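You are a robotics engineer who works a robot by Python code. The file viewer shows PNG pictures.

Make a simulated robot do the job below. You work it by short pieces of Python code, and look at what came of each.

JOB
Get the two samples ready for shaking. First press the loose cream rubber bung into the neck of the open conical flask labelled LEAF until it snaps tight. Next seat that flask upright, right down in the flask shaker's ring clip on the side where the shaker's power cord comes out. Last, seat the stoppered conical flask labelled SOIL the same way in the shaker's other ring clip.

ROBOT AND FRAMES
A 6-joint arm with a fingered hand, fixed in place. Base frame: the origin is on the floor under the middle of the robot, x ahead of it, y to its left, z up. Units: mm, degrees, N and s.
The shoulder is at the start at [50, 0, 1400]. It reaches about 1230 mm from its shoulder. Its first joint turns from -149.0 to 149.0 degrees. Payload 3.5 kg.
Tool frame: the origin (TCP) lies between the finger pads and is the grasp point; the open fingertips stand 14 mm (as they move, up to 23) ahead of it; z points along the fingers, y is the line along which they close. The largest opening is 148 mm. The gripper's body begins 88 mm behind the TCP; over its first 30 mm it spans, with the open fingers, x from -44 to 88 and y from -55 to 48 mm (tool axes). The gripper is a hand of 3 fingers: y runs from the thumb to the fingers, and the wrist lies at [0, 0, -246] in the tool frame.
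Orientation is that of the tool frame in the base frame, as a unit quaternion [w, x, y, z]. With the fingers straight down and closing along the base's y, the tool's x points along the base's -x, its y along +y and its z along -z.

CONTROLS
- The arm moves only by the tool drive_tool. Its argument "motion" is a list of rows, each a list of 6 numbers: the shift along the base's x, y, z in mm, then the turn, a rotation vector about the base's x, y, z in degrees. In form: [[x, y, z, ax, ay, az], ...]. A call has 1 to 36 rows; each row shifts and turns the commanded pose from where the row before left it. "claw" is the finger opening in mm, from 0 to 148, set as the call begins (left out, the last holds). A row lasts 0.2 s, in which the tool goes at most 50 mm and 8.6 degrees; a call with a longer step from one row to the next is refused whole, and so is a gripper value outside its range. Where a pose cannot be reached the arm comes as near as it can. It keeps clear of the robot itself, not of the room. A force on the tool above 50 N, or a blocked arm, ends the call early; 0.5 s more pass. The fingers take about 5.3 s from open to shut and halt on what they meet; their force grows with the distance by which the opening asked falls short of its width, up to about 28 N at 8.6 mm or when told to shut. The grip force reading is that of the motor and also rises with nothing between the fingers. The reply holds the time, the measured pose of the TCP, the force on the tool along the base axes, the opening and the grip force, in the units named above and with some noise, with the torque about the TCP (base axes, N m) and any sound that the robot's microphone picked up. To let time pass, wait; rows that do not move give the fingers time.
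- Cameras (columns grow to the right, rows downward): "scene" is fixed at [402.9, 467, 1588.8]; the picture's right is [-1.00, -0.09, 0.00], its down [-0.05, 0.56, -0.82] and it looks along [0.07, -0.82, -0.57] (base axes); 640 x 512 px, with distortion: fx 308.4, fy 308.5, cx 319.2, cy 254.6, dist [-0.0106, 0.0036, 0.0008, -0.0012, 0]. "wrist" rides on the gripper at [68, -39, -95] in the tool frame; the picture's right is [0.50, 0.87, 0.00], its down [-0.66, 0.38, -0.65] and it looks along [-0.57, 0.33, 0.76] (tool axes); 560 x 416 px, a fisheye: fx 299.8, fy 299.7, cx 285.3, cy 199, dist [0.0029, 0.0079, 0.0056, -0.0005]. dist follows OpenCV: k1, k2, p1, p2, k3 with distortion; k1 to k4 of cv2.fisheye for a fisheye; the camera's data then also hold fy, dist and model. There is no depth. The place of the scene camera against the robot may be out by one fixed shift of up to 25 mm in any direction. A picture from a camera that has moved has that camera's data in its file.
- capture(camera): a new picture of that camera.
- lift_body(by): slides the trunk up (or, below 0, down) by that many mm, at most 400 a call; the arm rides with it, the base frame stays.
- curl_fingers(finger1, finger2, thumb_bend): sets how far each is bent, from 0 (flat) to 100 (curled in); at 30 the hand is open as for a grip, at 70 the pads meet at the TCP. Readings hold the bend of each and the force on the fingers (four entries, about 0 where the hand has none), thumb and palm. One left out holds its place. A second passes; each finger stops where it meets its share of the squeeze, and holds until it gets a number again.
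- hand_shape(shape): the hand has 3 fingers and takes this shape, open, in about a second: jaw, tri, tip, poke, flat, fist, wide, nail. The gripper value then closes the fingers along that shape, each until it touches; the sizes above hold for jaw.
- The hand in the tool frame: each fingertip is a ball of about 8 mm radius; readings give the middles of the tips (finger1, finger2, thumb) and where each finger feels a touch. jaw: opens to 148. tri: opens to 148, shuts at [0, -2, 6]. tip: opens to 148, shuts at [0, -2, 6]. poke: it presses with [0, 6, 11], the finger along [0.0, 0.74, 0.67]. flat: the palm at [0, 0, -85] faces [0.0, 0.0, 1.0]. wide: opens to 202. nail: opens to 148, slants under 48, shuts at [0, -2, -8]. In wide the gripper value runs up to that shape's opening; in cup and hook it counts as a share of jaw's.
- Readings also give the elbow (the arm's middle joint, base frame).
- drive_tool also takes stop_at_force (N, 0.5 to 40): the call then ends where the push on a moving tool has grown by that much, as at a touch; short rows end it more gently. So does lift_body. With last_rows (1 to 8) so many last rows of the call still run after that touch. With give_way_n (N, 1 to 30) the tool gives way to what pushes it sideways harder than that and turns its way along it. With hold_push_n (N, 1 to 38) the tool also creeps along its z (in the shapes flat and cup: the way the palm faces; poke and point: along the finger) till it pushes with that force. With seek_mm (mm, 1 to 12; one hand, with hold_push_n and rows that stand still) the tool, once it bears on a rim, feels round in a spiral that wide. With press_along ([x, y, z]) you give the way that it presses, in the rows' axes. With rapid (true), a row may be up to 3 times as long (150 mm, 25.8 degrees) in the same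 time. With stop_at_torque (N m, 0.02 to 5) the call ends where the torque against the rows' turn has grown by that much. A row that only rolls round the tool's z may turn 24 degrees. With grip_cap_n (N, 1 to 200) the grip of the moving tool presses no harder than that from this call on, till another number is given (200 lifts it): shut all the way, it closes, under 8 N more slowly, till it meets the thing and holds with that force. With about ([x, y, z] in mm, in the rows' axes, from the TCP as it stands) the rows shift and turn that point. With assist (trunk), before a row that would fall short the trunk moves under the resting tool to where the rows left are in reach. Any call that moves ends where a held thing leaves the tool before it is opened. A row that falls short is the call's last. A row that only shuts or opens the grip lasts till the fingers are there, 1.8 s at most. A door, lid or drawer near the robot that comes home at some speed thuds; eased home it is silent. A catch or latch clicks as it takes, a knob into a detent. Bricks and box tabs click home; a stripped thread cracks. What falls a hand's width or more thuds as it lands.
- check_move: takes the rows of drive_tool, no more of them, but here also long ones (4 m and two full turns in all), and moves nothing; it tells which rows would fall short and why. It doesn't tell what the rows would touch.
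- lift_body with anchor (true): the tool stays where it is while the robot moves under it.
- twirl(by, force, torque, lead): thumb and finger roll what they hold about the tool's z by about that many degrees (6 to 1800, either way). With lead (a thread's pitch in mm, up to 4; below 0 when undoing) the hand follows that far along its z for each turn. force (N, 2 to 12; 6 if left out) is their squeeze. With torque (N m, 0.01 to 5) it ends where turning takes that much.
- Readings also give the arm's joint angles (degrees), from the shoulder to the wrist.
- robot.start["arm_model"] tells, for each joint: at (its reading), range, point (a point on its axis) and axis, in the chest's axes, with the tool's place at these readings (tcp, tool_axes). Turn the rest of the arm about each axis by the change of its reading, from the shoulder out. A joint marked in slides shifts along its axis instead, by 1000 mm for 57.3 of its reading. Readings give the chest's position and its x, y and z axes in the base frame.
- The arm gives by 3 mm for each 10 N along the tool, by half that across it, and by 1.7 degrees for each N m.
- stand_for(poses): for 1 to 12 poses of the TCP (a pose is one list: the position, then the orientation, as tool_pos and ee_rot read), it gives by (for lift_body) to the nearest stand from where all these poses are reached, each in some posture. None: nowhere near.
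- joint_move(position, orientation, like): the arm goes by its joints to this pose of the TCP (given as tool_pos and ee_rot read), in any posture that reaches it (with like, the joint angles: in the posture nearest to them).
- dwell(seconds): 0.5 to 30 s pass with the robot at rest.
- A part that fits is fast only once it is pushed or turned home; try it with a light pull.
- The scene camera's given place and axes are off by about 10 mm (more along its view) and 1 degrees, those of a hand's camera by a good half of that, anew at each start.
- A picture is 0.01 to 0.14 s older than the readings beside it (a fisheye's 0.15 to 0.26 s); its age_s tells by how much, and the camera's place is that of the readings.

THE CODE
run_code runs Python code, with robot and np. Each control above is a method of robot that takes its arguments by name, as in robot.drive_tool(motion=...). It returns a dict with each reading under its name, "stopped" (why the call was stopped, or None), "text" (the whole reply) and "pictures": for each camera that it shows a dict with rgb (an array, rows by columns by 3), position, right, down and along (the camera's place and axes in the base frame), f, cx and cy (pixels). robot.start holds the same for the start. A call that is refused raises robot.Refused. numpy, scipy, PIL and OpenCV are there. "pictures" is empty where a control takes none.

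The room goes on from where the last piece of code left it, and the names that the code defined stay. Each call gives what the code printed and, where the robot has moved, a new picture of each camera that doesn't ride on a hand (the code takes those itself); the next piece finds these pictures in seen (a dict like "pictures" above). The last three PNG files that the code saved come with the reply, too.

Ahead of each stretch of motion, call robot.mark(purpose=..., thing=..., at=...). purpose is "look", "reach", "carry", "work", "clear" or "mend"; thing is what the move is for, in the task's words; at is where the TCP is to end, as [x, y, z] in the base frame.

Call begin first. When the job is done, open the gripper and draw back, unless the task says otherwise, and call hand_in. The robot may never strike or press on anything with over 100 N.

Request:
begin()

```text
The code runs in /workdir/runs/start0.
clock: 0.0
tool_pos: [188.5, -509.3, 1154.5]
ee_rot: [0.001, 0.001, 1.0, 0.0]
ft_force: [0.1, 0.5, 0.1]
moment: [-0.03, -0.02, 0.01]
width: 148.0
gripper_force: 0.1
shape: jaw
bend: [30.0, 30.0, 30.0]
finger forces: [0.0, 0.0, 0.0, 0.0, 0.1, 0.1]
fingertips: [[70.7, 41.8, 6.1], [-72.0, 40.9, 6.0], [-0.9, -82.1, 5.2]]
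joint angles: [74.7, 0.0, 2.5, 2.5, 0.0, -90.0, -164.7]
elbow: [162.6, -411.4, 1400.3]
trunk travel left (down, up): [-915.0, 55.0]
chest position: [-0.2, -0.1, 1401.0]
chest axes: [[1.0, 0.0, 0.0], [0.0, 1.0, 0.0], [0.0, 0.0, 1.0]]
at 0 s; pictures: scene
```

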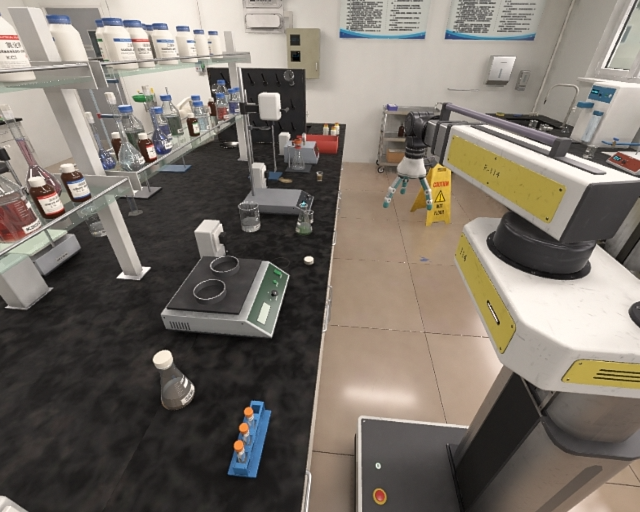

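```python
from PIL import Image
import cv2
print(robot.start.keys())
print(robot.start['arm_model'])
s=robot.capture(camera='scene'); w=robot.capture(camera='wrist')
print(s['text'])
S=s['pictures']['scene']; W=w['pictures']['wrist']
print({k:v for k,v in S.items() if k!='rgb'})
print({k:v for k,v in W.items() if k!='rgb'})
def crop(p,box,k,name):
    im=Image.fromarray(p['rgb']).crop(box); im=im.resize((im.width*k,im.height*k),Image.BICUBIC); im.save(name)
crop(S,(140,180,340,350),5,'a.png')
crop(S,(130,330,300,490),5,'b.png')
crop(W,(0,0,560,416),2,'c.png')
```

```text
dict_keys(['stopped', 'text', 'clock', 'tool_pos', 'ee_rot', 'ft_force', 'moment', 'width', 'gripper_force', 'shape', 'bend', 'finger forces', 'fingertips', 'joint angles', 'elbow', 'trunk travel left (down, up)', 'chest position', 'chest axes', 'pictures', 'arm_model'])
{'at': [74.72, 0.0, 2.51, 2.51, -0.01, -90.0, -164.73], 'range': [[-147.0, 147.0], [0.0, 0.0], [0.0, 16.0], [0.0, 16.0], [-164.0, 164.0], [-115.0, 115.0], [-172.0, 172.0]], 'point': [[50.0, 0.0, -109.9], [50.0, 0.1, 0.1], [145.9, -350.9, 0.1], [162.7, -412.5, 0.1], [162.7, -412.5, 0.1], [189.0, -508.9, 0.1], [189.0, -508.9, -64.9]], 'axis': [[0.0, 0.0, -1.0], [0.0, 0.0, 0.0], [0.2635, -0.9647, 0.0], [0.2635, -0.9647, 0.0], [0.2635, -0.9647, 0.0], [-0.9647, -0.2635, 0.0001], [-0.0001, 0.0, -1.0]], 'slides': [False, False, True, True, False, False, False], 'tcp': [189.0, -508.9, -245.6], 'tool_axes': [[-1.0, 0.0, 0.0001], [0.0, 1.0, 0.0], [-0.0001, 0.0, -1.0]]}
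taken
{'position': array([ 402.9,  467. , 1588.8]), 'right': array([-0.9961, -0.0881,  0.    ]), 'down': array([-0.0499,  0.564 , -0.8242]), 'along': array([ 0.0726, -0.821 , -0.5662]), 'f': 308.4, 'cx': 319.2, 'cy': 254.6, 'fy': 308.5, 'dist': array([-0.0106,  0.0036,  0.0008, -0.0012,  0.    ]), 'model': 'radial', 'age_s': 0.092}
{'position': array([ 120.8, -548.6, 1250.2]), 'right': array([-0.501 ,  0.8654,  0.0018]), 'down': array([0.6556, 0.3782, 0.6536]), 'along': array([ 0.565 ,  0.3287, -0.7569]), 'f': 299.8, 'cx': 285.3, 'cy': 199.0, 'fy': 299.7, 'dist': array([ 0.0029,  0.0079,  0.0056, -0.0005]), 'model': 'fisheye', 'age_s': 0.223}
at 0 s; pictures: a.png, b.png, c.png
```

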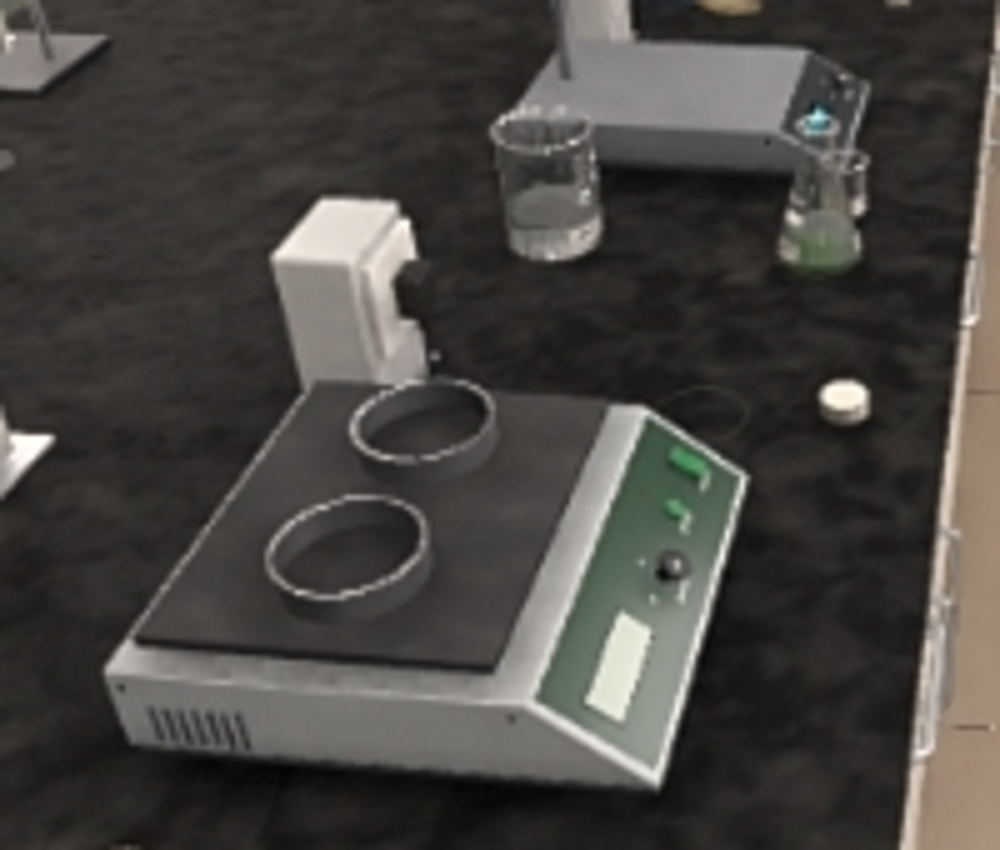

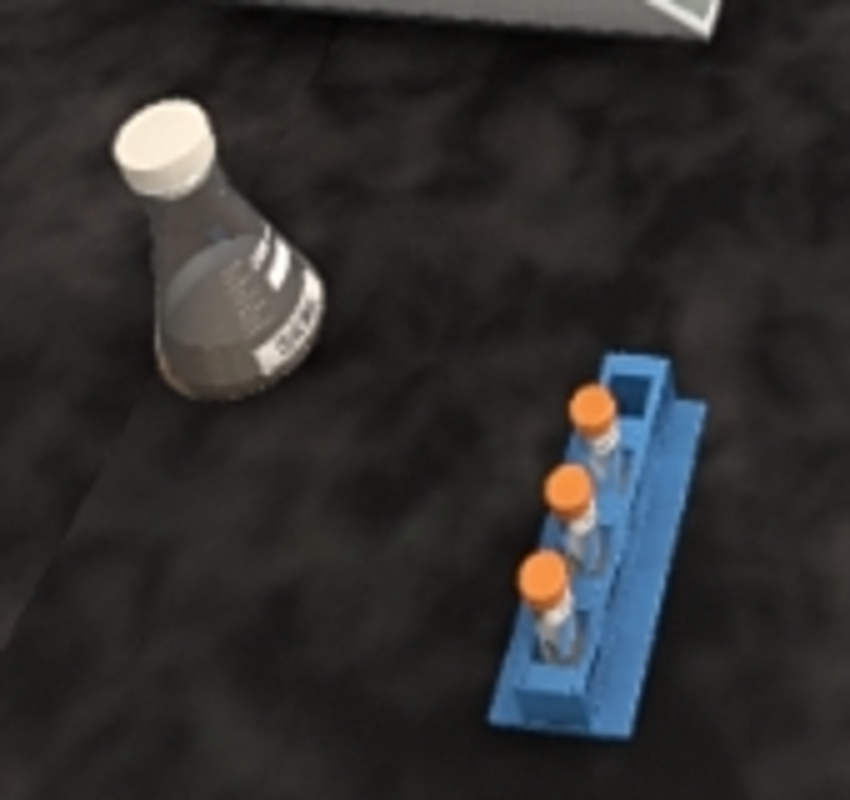

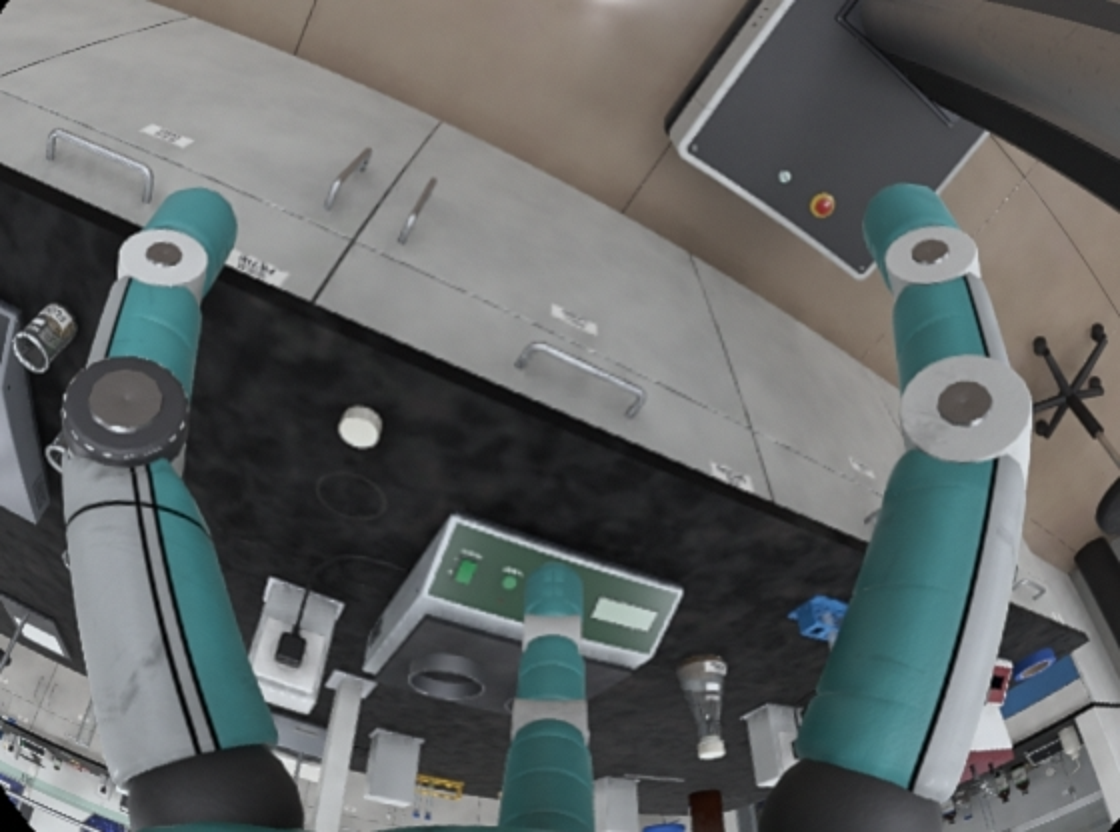

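```python
from scipy.spatial.transform import Rotation as Rot
def Kof(p): return np.array([[p['f'],0,p['cx']],[0,p['fy'],p['cy']],[0,0,1.]])
def Rof(p):
    M=np.array([p['right'],p['down'],p['along']],float).T
    U,_,Vt=np.linalg.svd(M); return U@Vt
def ray(p,uv):
    pt=np.array(uv,float).reshape(1,1,2)
    if p['model']=='fisheye':
        x=(uv[0]-p['cx'])/p['f']; y=(uv[1]-p['cy'])/p['fy']; td=np.hypot(x,y); k=p['dist']; t=td
        for _ in range(30): t=td/(1+k[0]*t**2+k[1]*t**4+k[2]*t**6+k[3]*t**8)
        d=np.array([np.sin(t)*x/td,np.sin(t)*y/td,np.cos(t)])
    else:
        n=cv2.undistortPoints(pt,Kof(p),np.array(p['dist'],float)).ravel(); d=np.array([n[0],n[1],1.])
    d=Rof(p)@d; return np.array(p['position'],float),d/np.linalg.norm(d)
def proj(p,P):
    P=np.atleast_2d(np.array(P,float)); c=(P-p['position'])@Rof(p)
    if p['model']=='fisheye':
        r=np.hypot(c[:,0],c[:,1]); t=np.arctan2(r,c[:,2]); k=p['dist']
        td=t*(1+k[0]*t**2+k[1]*t**4+k[2]*t**6+k[3]*t**8)
        return np.c_[p['cx']+p['f']*td*c[:,0]/r,p['cy']+p['fy']*td*c[:,1]/r]
    return cv2.projectPoints(c,np.zeros(3),np.zeros(3),Kof(p),np.array(p['dist'],float))[0].reshape(-1,2)
def tri(*obs):
    A=np.zeros((3,3));b=np.zeros(3);rs=[ray(p,uv) for p,uv in obs]
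    for o,d in rs:
        M=np.eye(3)-np.outer(d,d);A+=M;b+=M@o
    X=np.linalg.solve(A,b)
    return X.round(1),[round(float(np.linalg.norm(np.cross(X-o,d))),1) for o,d in rs]
def onz(p,uv,z):
    o,d=ray(p,uv); return (o+d*(z-o[2])/d[2]).round(1)
S0,W0=S,W
print('bung top',tri((S,(140+844/5-.5,180+394/5-.5)),(W,(358/2-.5,430/2-.5))))
print('soil top',tri((S,(130+163/5-.5,330+135/5-.5)),(W,(711/2-.5,753/2-.5))))
print('shaker corner -y',tri((S,(140+746/5-.5,180+477/5-.5)),(W,(453/2-.5,516/2-.5))))
print('shaker corner +y',tri((S,(140+660/5-.5,180+786/5-.5)),(W,(683/2-.5,589/2-.5))))
print('switch',tri((S,(140+686/5-.5,180+461/5-.5)),(W,(466/2-.5,572/2-.5))))
print('ring far',tri((S,(140+423/5-.5,180+421/5-.5)),(W,(446/2-.5,682/2-.5))))
print('small beaker top',tri((S,(140+845/5-.5,180+162/5-.5)),(W,(31/2-.5,353/2-.5))))
print(robot.check_move(motion=[[300,100,0,0,0,0],[0,0,-30,0,0,0],[0,0,-100,0,0,0],[0,0,-150,0,0,0]])['text'])
crop(S,(230,180,330,280),9,'a.png')
crop(W,(0,130,280,416),4,'b.png')
crop(S,(370,100,470,220),8,'c.png')
```

```text
bung top (array([ 533.9, -535.5,  874.3]), [2.6, 2.6])
soil top (array([ 783.9,   68. , 1018.1]), [2.5, 2.5])
shaker corner -y (array([ 592.7, -414.3,  881.8]), [1.7, 1.7])
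shaker corner +y (array([ 592.6, -122.7,  881.5]), [2.6, 2.6])
switch (array([ 627.8, -381.3,  919.2]), [2.1, 2.1])
ring far (array([ 792.7, -335.3,  976.8]), [2.3, 2.3])
small beaker top (array([ 572.7, -867.1,  915.7]), [0.0, 0.0])
would fall short: row 2, 3, 4 (row 2: the arm can't take that pose from this posture; short by 30.0 mm and 0.0 degrees; no clear posture reaches the last pose from here; with assist the robot looks for a place from which the rows are in reach)
fingertips at the last pose, as now bent (base frame): [[418.0, -368.0, 868.0], [560.0, -368.0, 868.0], [489.0, -491.0, 868.0]]
at 0 s; pictures: scene, a.png, b.png, c.png
```

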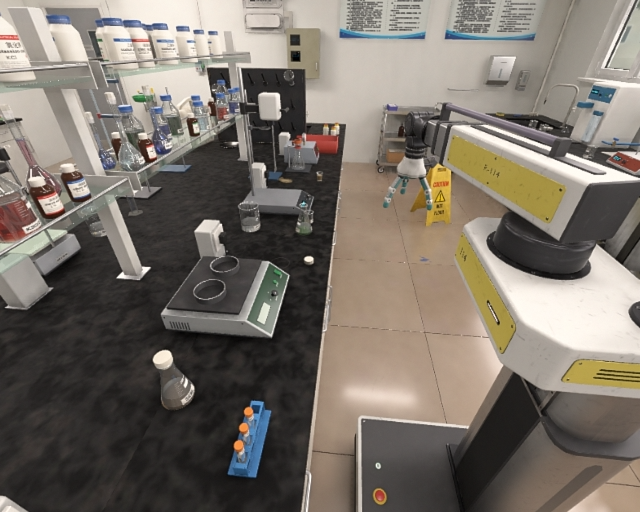

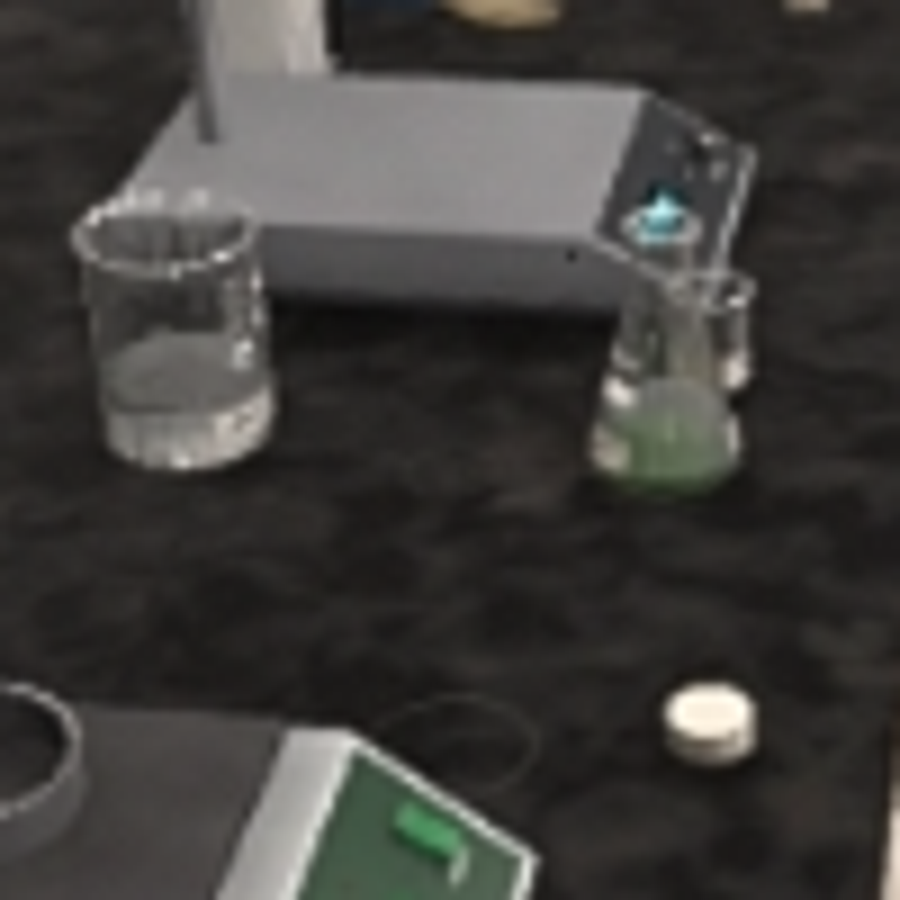

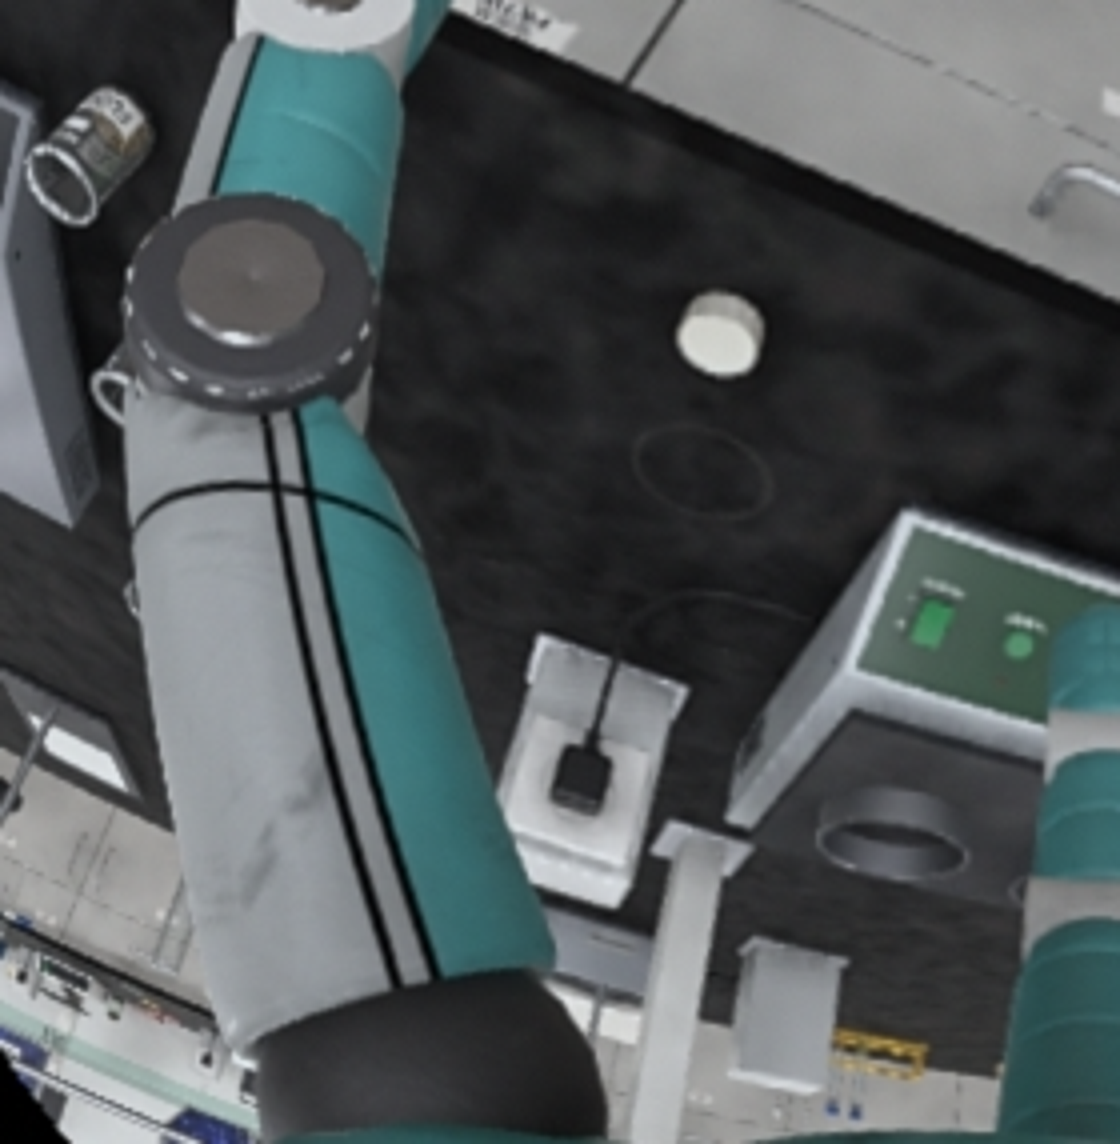

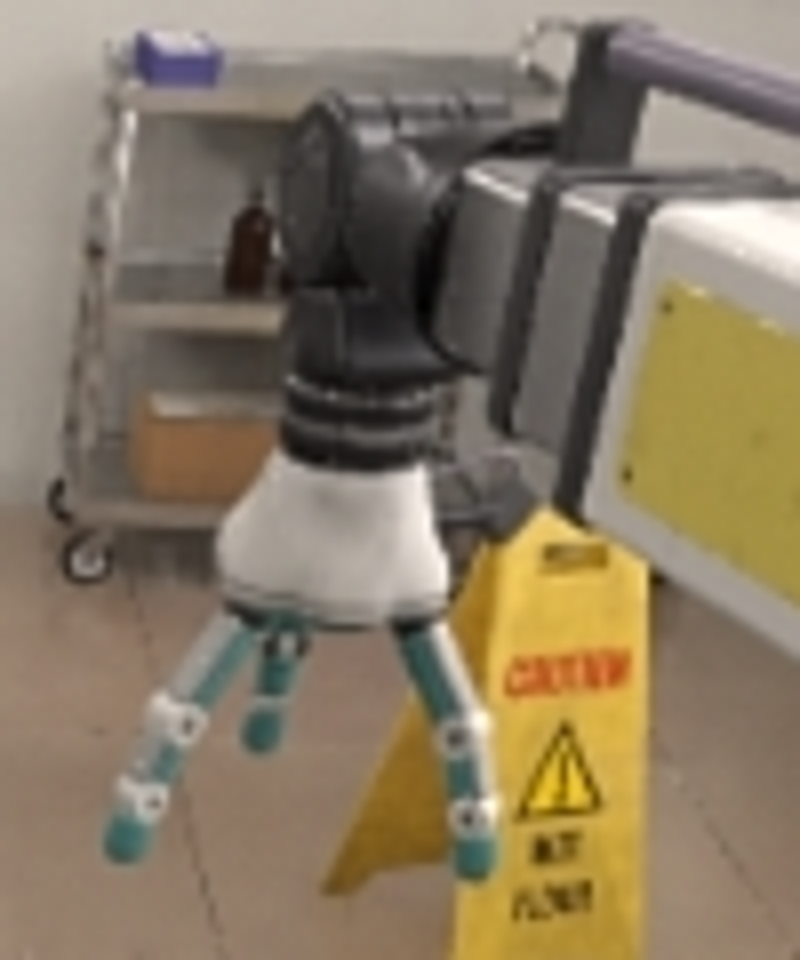

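```python
def Rtool(r):
    q=r['ee_rot']; return Rot.from_quat([q[1],q[2],q[3],q[0]]).as_matrix()
def tips(r): return np.array(r['tool_pos'])+np.array(r['fingertips'])@Rtool(r).T
print(proj(S0,tips(robot.start)))
print([(370+x/8-.5,100+y/8-.5) for x,y in [(474,860),(124,843),(260,736)]])
print(proj(W0,tips(robot.start))*2)
print('leaf mouth',tri((S0,(230+661/9-.5,180+225/9-.5)),(W0,(122/4-.5,130+400/4-.5))))
for z in (850,860,870):
    print(z,'leaf base',onz(S0,(230+665/9-.5,180+452/9-.5),z+8),'soil base',onz(S0,(130+240/5-.5,330+325/5-.5),z+8),'beaker',onz(S0,(230+188/9-.5,180+425/9-.5),z))
def stack(cam,n=8):
    ps=[robot.capture(camera=cam)['pictures'][cam] for _ in range(n)]
    p=dict(ps[-1]); p['rgb']=np.mean([q['rgb'].astype(float) for q in ps],0).round().astype(np.uint8)
    for k in ('position','right','down','along'): p[k]=np.mean([q[k] for q in ps],0)
    return p
S0=stack('scene',12); W0=stack('wrist',12)
def crop(p,box,k,name,g=1.0):
    a=(255*(p['rgb']/255.)**g).astype(np.uint8)
    im=Image.fromarray(a).crop(box); im=im.resize((im.width*k,im.height*k),Image.BICUBIC); im.save(name)
crop(W0,(100,190,260,370),6,'a.png',0.5)
crop(W0,(325,315,385,395),12,'b.png')
crop(S0,(140,340,210,420),12,'c.png')
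print(robot.check_move(motion=[[345,-26,0,0,0,-60]])['text'])
```

```text
[[432.23814929 208.40077941]
 [387.71841164 206.35813634]
 [404.59545788 192.0629131 ]]
[(428.75, 207.0), (385.0, 204.875), (402.0, 191.5)]
[[926.93312034 209.84862276]
 [567.58890233 575.47104936]
 [210.98558309 210.70167836]]
leaf mouth (array([ 585.2, -776.9,  995.9]), [0.7, 0.7])
850 leaf base [ 589.6 -793.6  858. ] soil base [797.7  59.5 858. ] beaker [ 852.7 -813.8  850. ]
860 leaf base [ 587.1 -776.3  868. ] soil base [792.3  65.1 868. ] beaker [ 846.6 -796.4  860. ]
870 leaf base [ 584.5 -759.1  878. ] soil base [786.9  70.6 878. ] beaker [ 840.5 -779.1  870. ]
every row is in reach
fingertips at the last pose, as now bent (base frame): [[534.0, -453.0, 1148.0], [605.0, -576.0, 1148.0], [463.0, -576.0, 1148.0]]
at 0 s; pictures: scene, a.png, b.png, c.png
```

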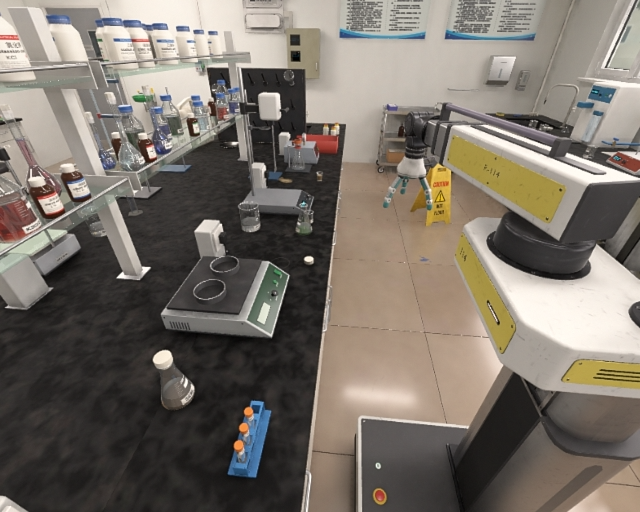

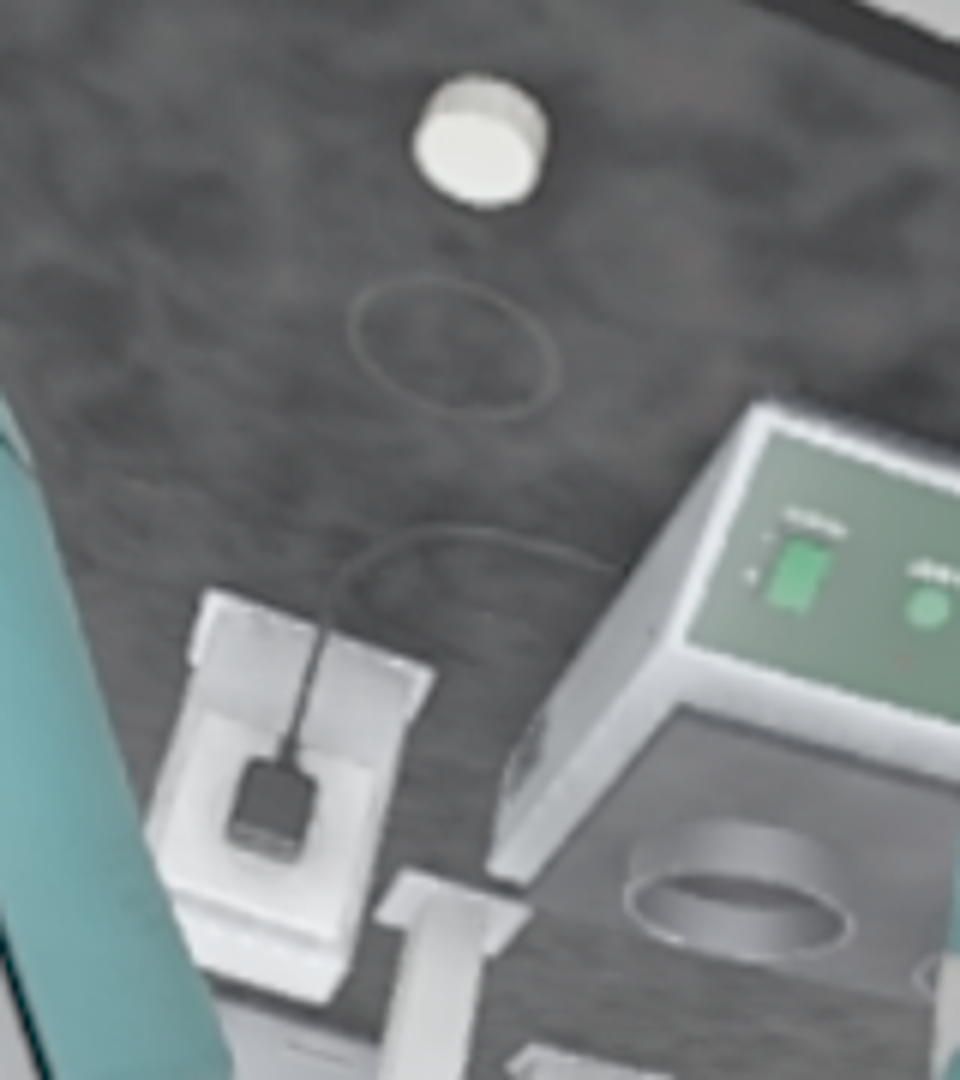

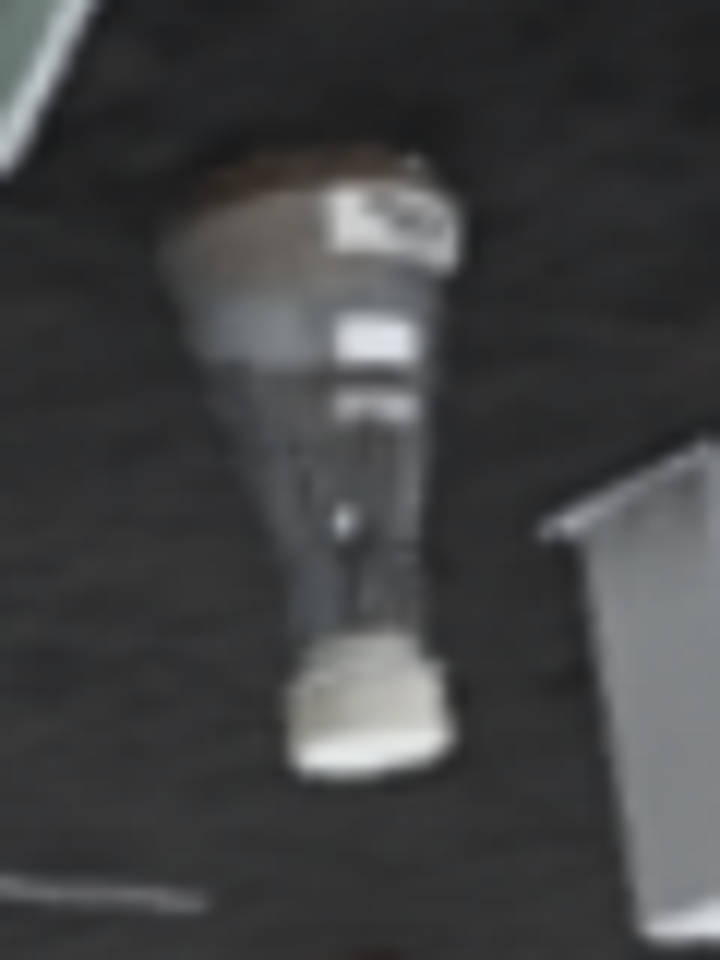

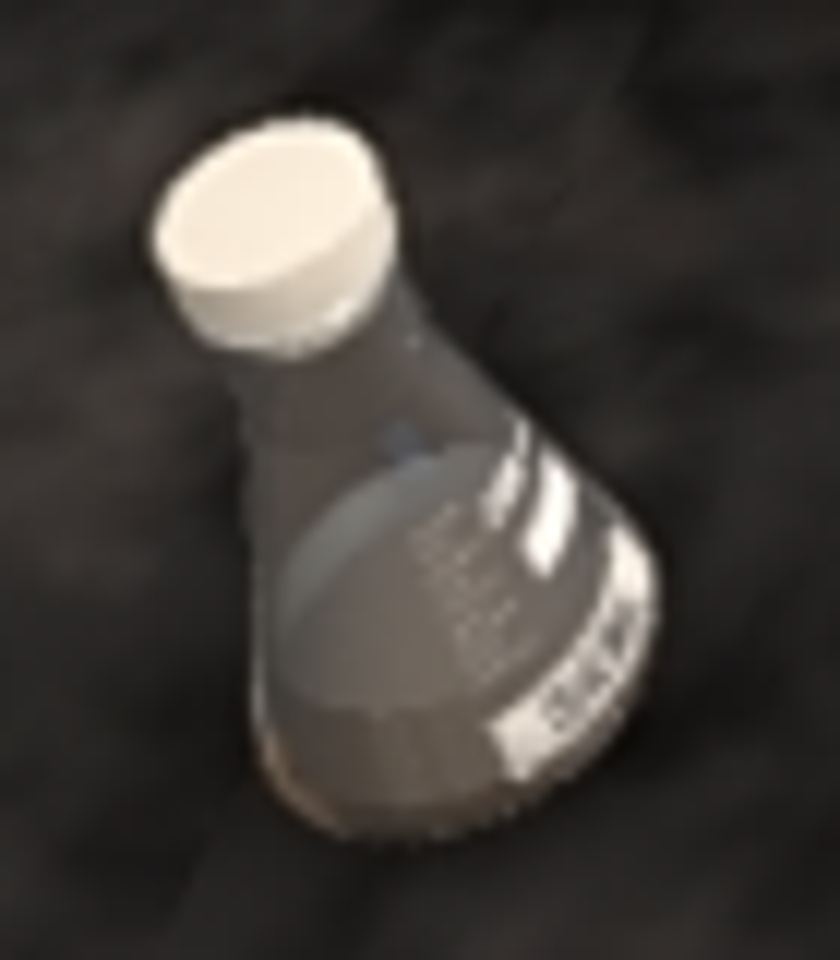

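```python
def rows_for(d,yaw=0,vmax=40,wmax=7.5,nmin=2):
    d=np.array(d,float)
    n=max(nmin,int(np.ceil(max(np.linalg.norm(d)/vmax,abs(yaw)/wmax)*1.5)))
    n=min(n,36)
    t=np.linspace(0,1,n+1); s=np.diff(3*t**2-2*t**3)
    return [[*(d*k).tolist(),0,0,float(yaw*k)] for k in s]
def show(r):
    print({k:r.get(k) for k in ('stopped','clock','tool_pos','ee_rot','ft_force','moment','width','gripper_force','finger forces','fingertips','joint angles')})
R0=robot.start
robot.mark(purpose='reach',thing='loose cream rubber bung',at=[534,-535,880])
r=robot.drive_tool(motion=rows_for([534-188.8,-535+509.1,0],-90),claw=90)
print(r['text'])
R1=r; W1=stack('wrist'); S1=stack('scene')
crop(W1,(0,0,560,416),2,'a.png')
```

```text
clock: 4.0
tool_pos: [533.6, -534.7, 1154.1]
ee_rot: [-0.001, 0.708, 0.706, 0.0]
ft_force: [0.0, 0.2, 0.8]
moment: [-0.04, 0.0, 0.0]
width: 90.1
gripper_force: 0.1
shape: jaw
bend: [46.0, 46.0, 46.0]
finger forces: [0.0, 0.1, 0.0, 0.0, 0.0, 0.0]
fingertips: [[45.4, 25.8, 6.4], [-46.2, 26.8, 6.0], [-0.5, -52.6, 5.9]]
joint angles: [47.8, 0.0, 8.1, 8.1, -0.1, -90.1, -47.6]
elbow: [465.9, -461.9, 1397.8]
joints allow a turn about the tool's z of: [220.0, -120.0]
trunk travel left (down, up): [-915.0, 55.0]
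chest position: [-0.2, 0.0, 1401.0]
chest axes: [[1.0, 0.0, 0.0], [0.0, 1.0, 0.0], [0.0, 0.0, 1.0]]
at 4 s; pictures: scene, a.png
```

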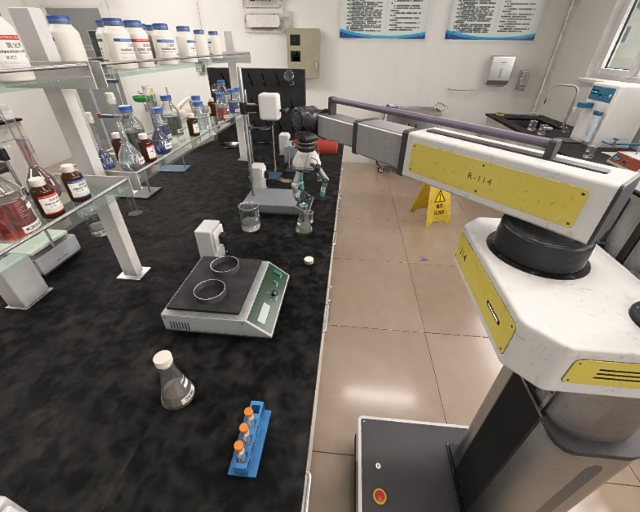

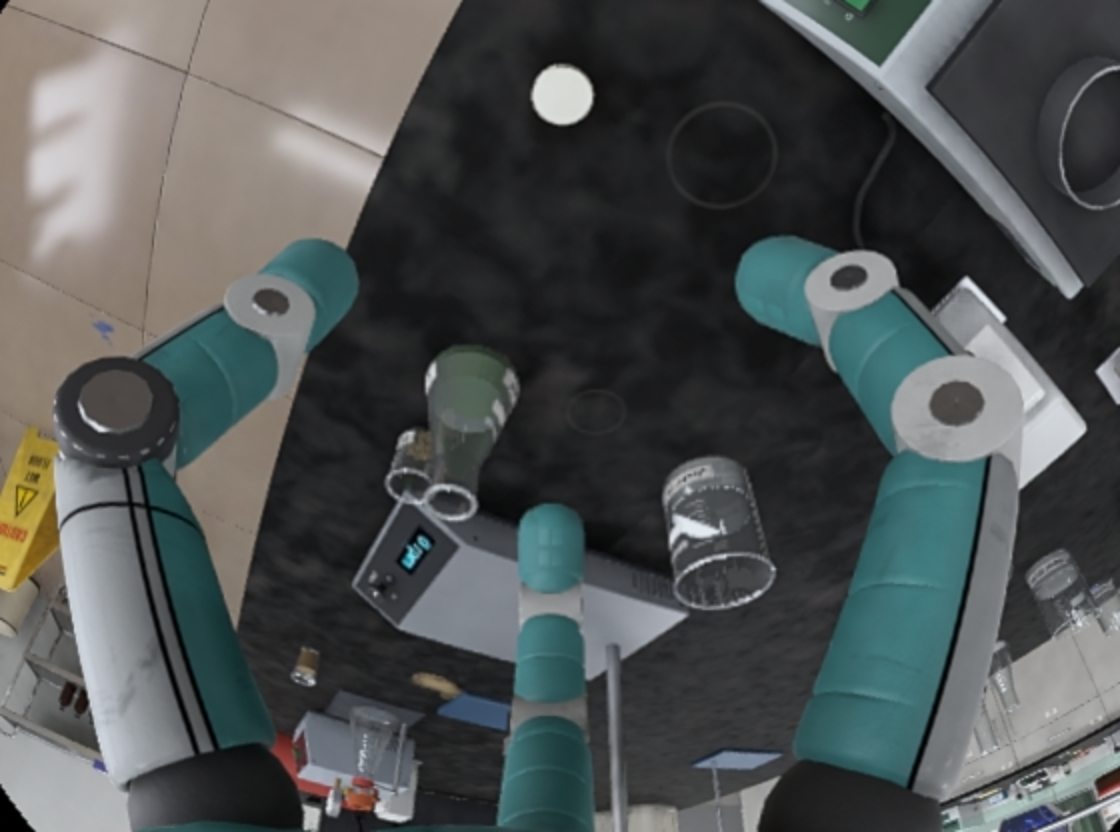

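```python
print('bung',tri((W1,(562/2-.5,95/2-.5)),(W0,(100+477/6-.5,190+158/6-.5))))
print('mouth',tri((W1,(450/2-.5,502/2-.5)),(S0,(230+661/9-.5,180+225/9-.5))))
r=robot.lift_body(by=-170); show(r)
R2=r; W2=stack('wrist'); S2=stack('scene')
crop(W2,(0,0,560,416),2,'a.png')
```

```text
bung (array([ 526.4, -534.7,  881.2]), [1.7, 1.7])
mouth (array([ 582.6, -783.2,  992.2]), [3.9, 3.9])
{'stopped': None, 'clock': 6.3, 'tool_pos': [532.9, -534.5, 984.4], 'ee_rot': [-0.001, 0.708, 0.706, 0.0], 'ft_force': [0.7, 0.4, -0.4], 'moment': [0.02, -0.04, -0.01], 'width': 90.1, 'gripper_force': 0.1, 'finger forces': [0.1, 0.0, 0.0, 0.1, 0.0, 0.0], 'fingertips': [[45.4, 25.8, 6.4], [-46.2, 26.8, 6.0], [-0.5, -52.6, 5.9]], 'joint angles': [47.9, 0.0, 8.1, 8.1, 0.0, -90.0, -47.7]}
at 6 s; pictures: scene, a.png
```

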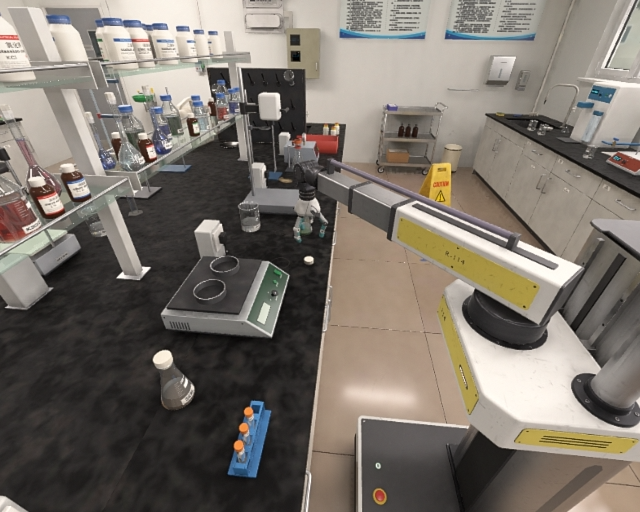

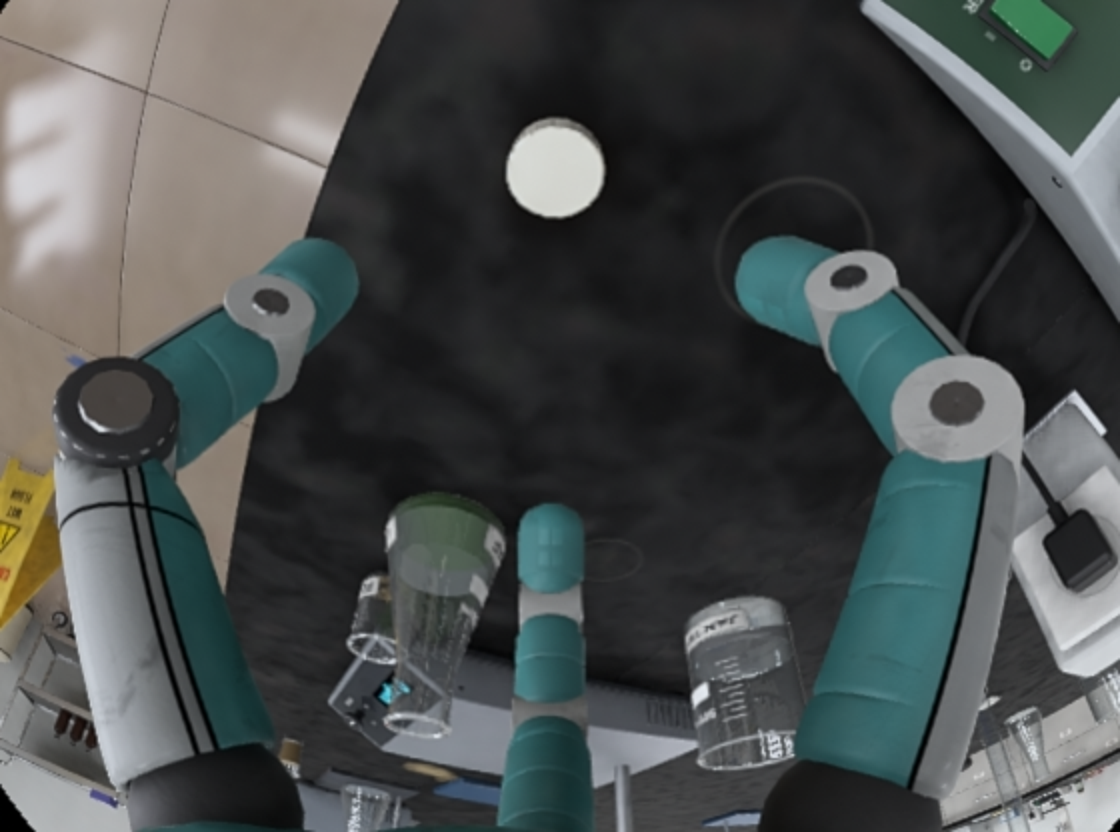

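```python
from PIL import ImageDraw
def sheet(items,name,h=20,k=8,cols=4,g=1.0):
    n=len(items); rows=(n+cols-1)//cols; sz=2*h*k
    out=Image.new('RGB',(cols*sz,rows*sz))
    for i,(p,uv) in enumerate(items):
        u,v=int(round(uv[0])),int(round(uv[1]))
        a=(255*(p['rgb']/255.)**g).astype(np.uint8)
        im=Image.fromarray(a).crop((u-h,v-h,u+h,v+h)).resize((sz,sz),Image.BICUBIC)
        d=ImageDraw.Draw(im); x=(uv[0]-(u-h)+.5)*k; y=(uv[1]-(v-h)+.5)*k
        d.line((x-6,y,x+6,y),fill='red'); d.line((x,y-6,x,y+6),fill='red'); d.text((3,3),f"{i}: {uv[0]:.1f},{uv[1]:.1f}",fill='yellow')
        d.rectangle((0,0,sz-1,sz-1),outline='white')
        out.paste(im,((i%cols)*sz,(i//cols)*sz))
    out.save(name)
sheet([(W1,(92.5,35.5)),(W2,(73,46)),(W1,(424,8)),(W2,(512.5,32)),(W1,(440,33)),(W2,(536,77.5)),(W0,(214,296.5)),(W1,(224.5,250.5)),(W2,(208,361.5)),(W1,(439,42.5)),(W2,(528,90)),(W0,(208,294.5))],'a.png',h=18)
crop(W2,(160,230,270,385),7,'b.png')
crop(W2,(240,45,320,125),10,'c.png')
```

```text
at 6 s; pictures: a.png, b.png, c.png
```

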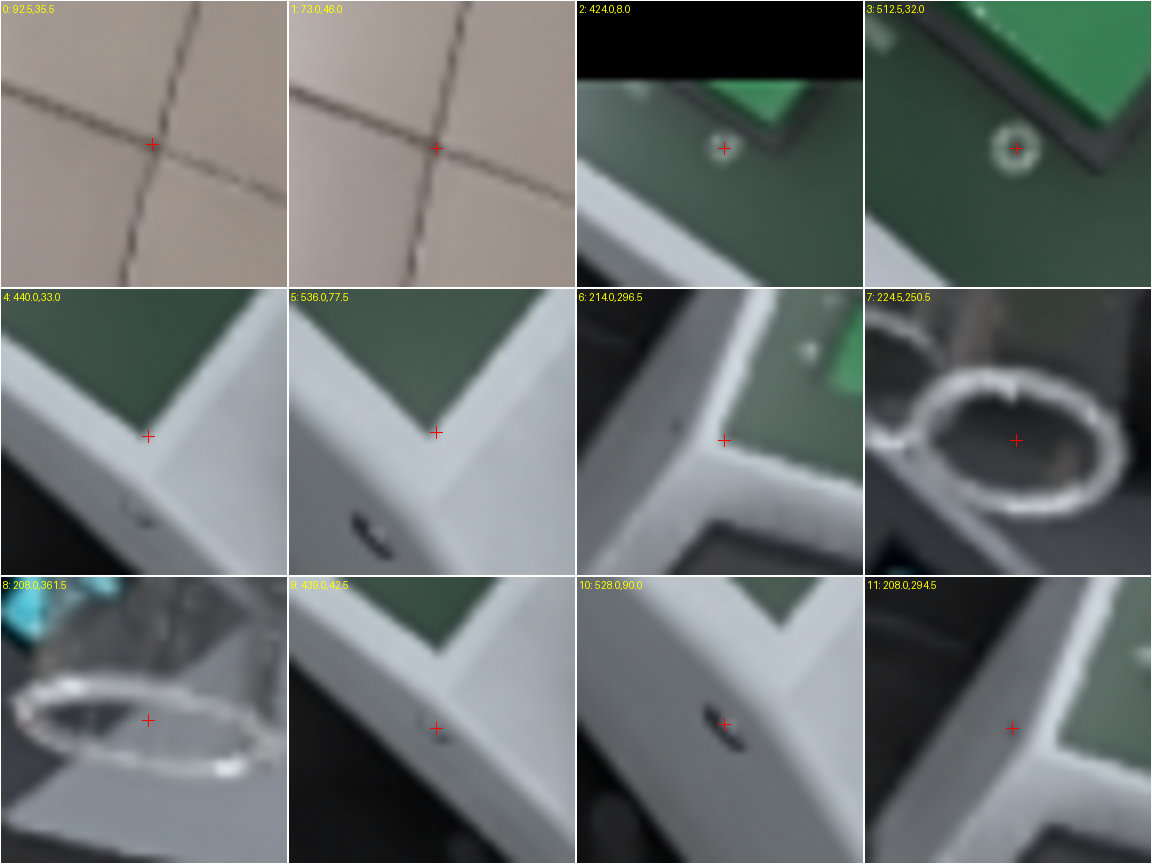

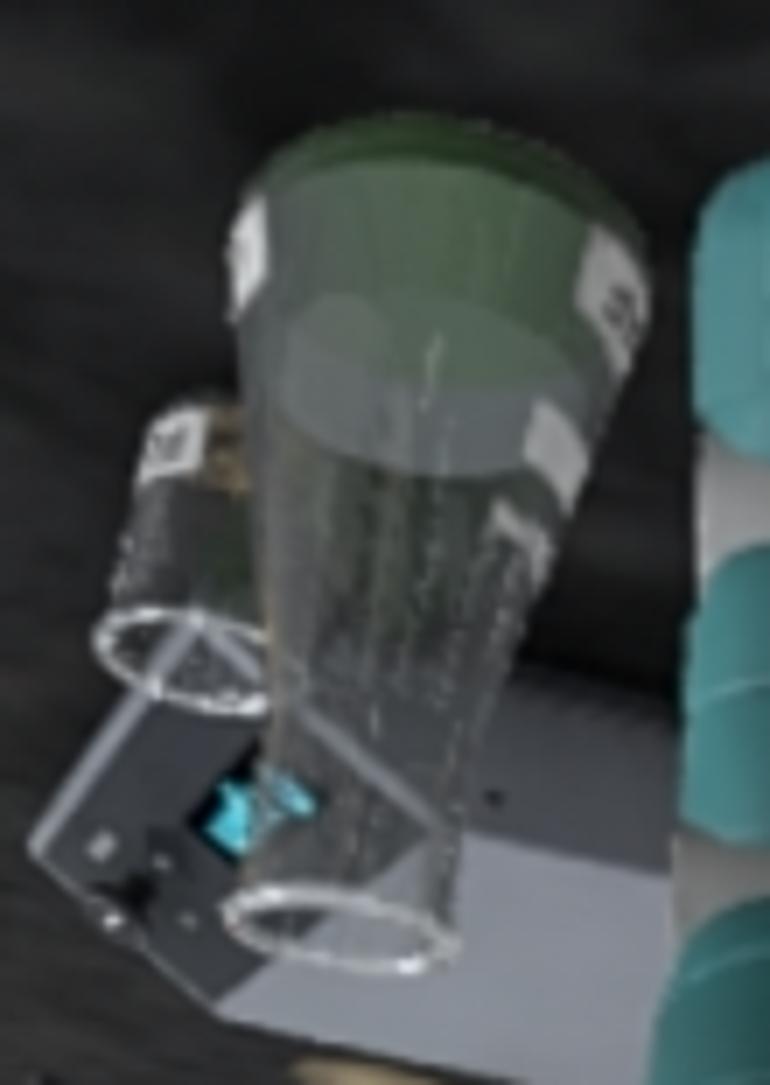

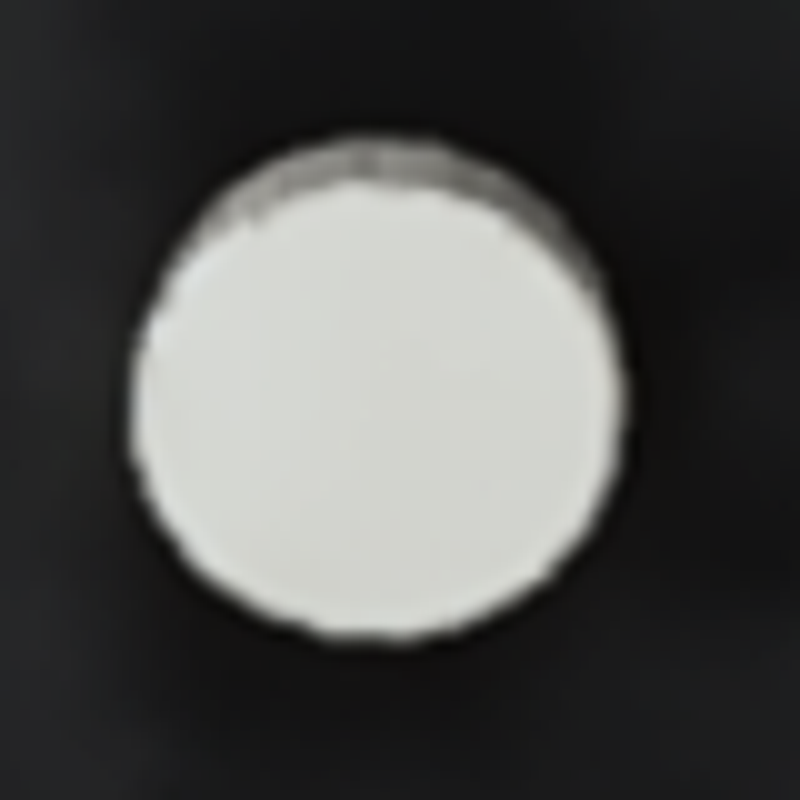

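```python
from scipy.optimize import least_squares
from scipy.ndimage import map_coordinates, gaussian_filter
sheet([(W0,(454,109)),(W0,(276,295)),(W0,(98,112)),(W2,(390,140)),(W2,(275.5,268)),(W2,(157,140))],'a.png',h=30,k=6,cols=3)
print(proj(W2,tips(R2)))
def rect(p,z,x0,x1,y0,y1,s=1.0):
    xs=np.arange(x0,x1,s); ys=np.arange(y0,y1,s); X,Y=np.meshgrid(xs,ys)
    uv=proj(p,np.c_[X.ravel(),Y.ravel(),np.full(X.size,z)]).astype(np.float32)
    return cv2.remap(p['rgb'],uv[:,0].reshape(X.shape),uv[:,1].reshape(X.shape),cv2.INTER_CUBIC)
ims=[rect(p,858,430,800,-850,-400) for p in (W0,W1,W2)]
Image.fromarray((255*(np.hstack(ims)/255.)**.5).astype(np.uint8)).save('b.png')
sheet([(W0,(179,215.8)),(W1,(280.5,47.3)),(S0,(308.3,258.7))],'c.png',h=18,k=10,cols=3)
```

```text
[[401.86222229 125.12551282]
 [285.81800565 258.17730955]
 [167.42067999 127.17479634]]
at 6 s; pictures: a.png, b.png, c.png
```

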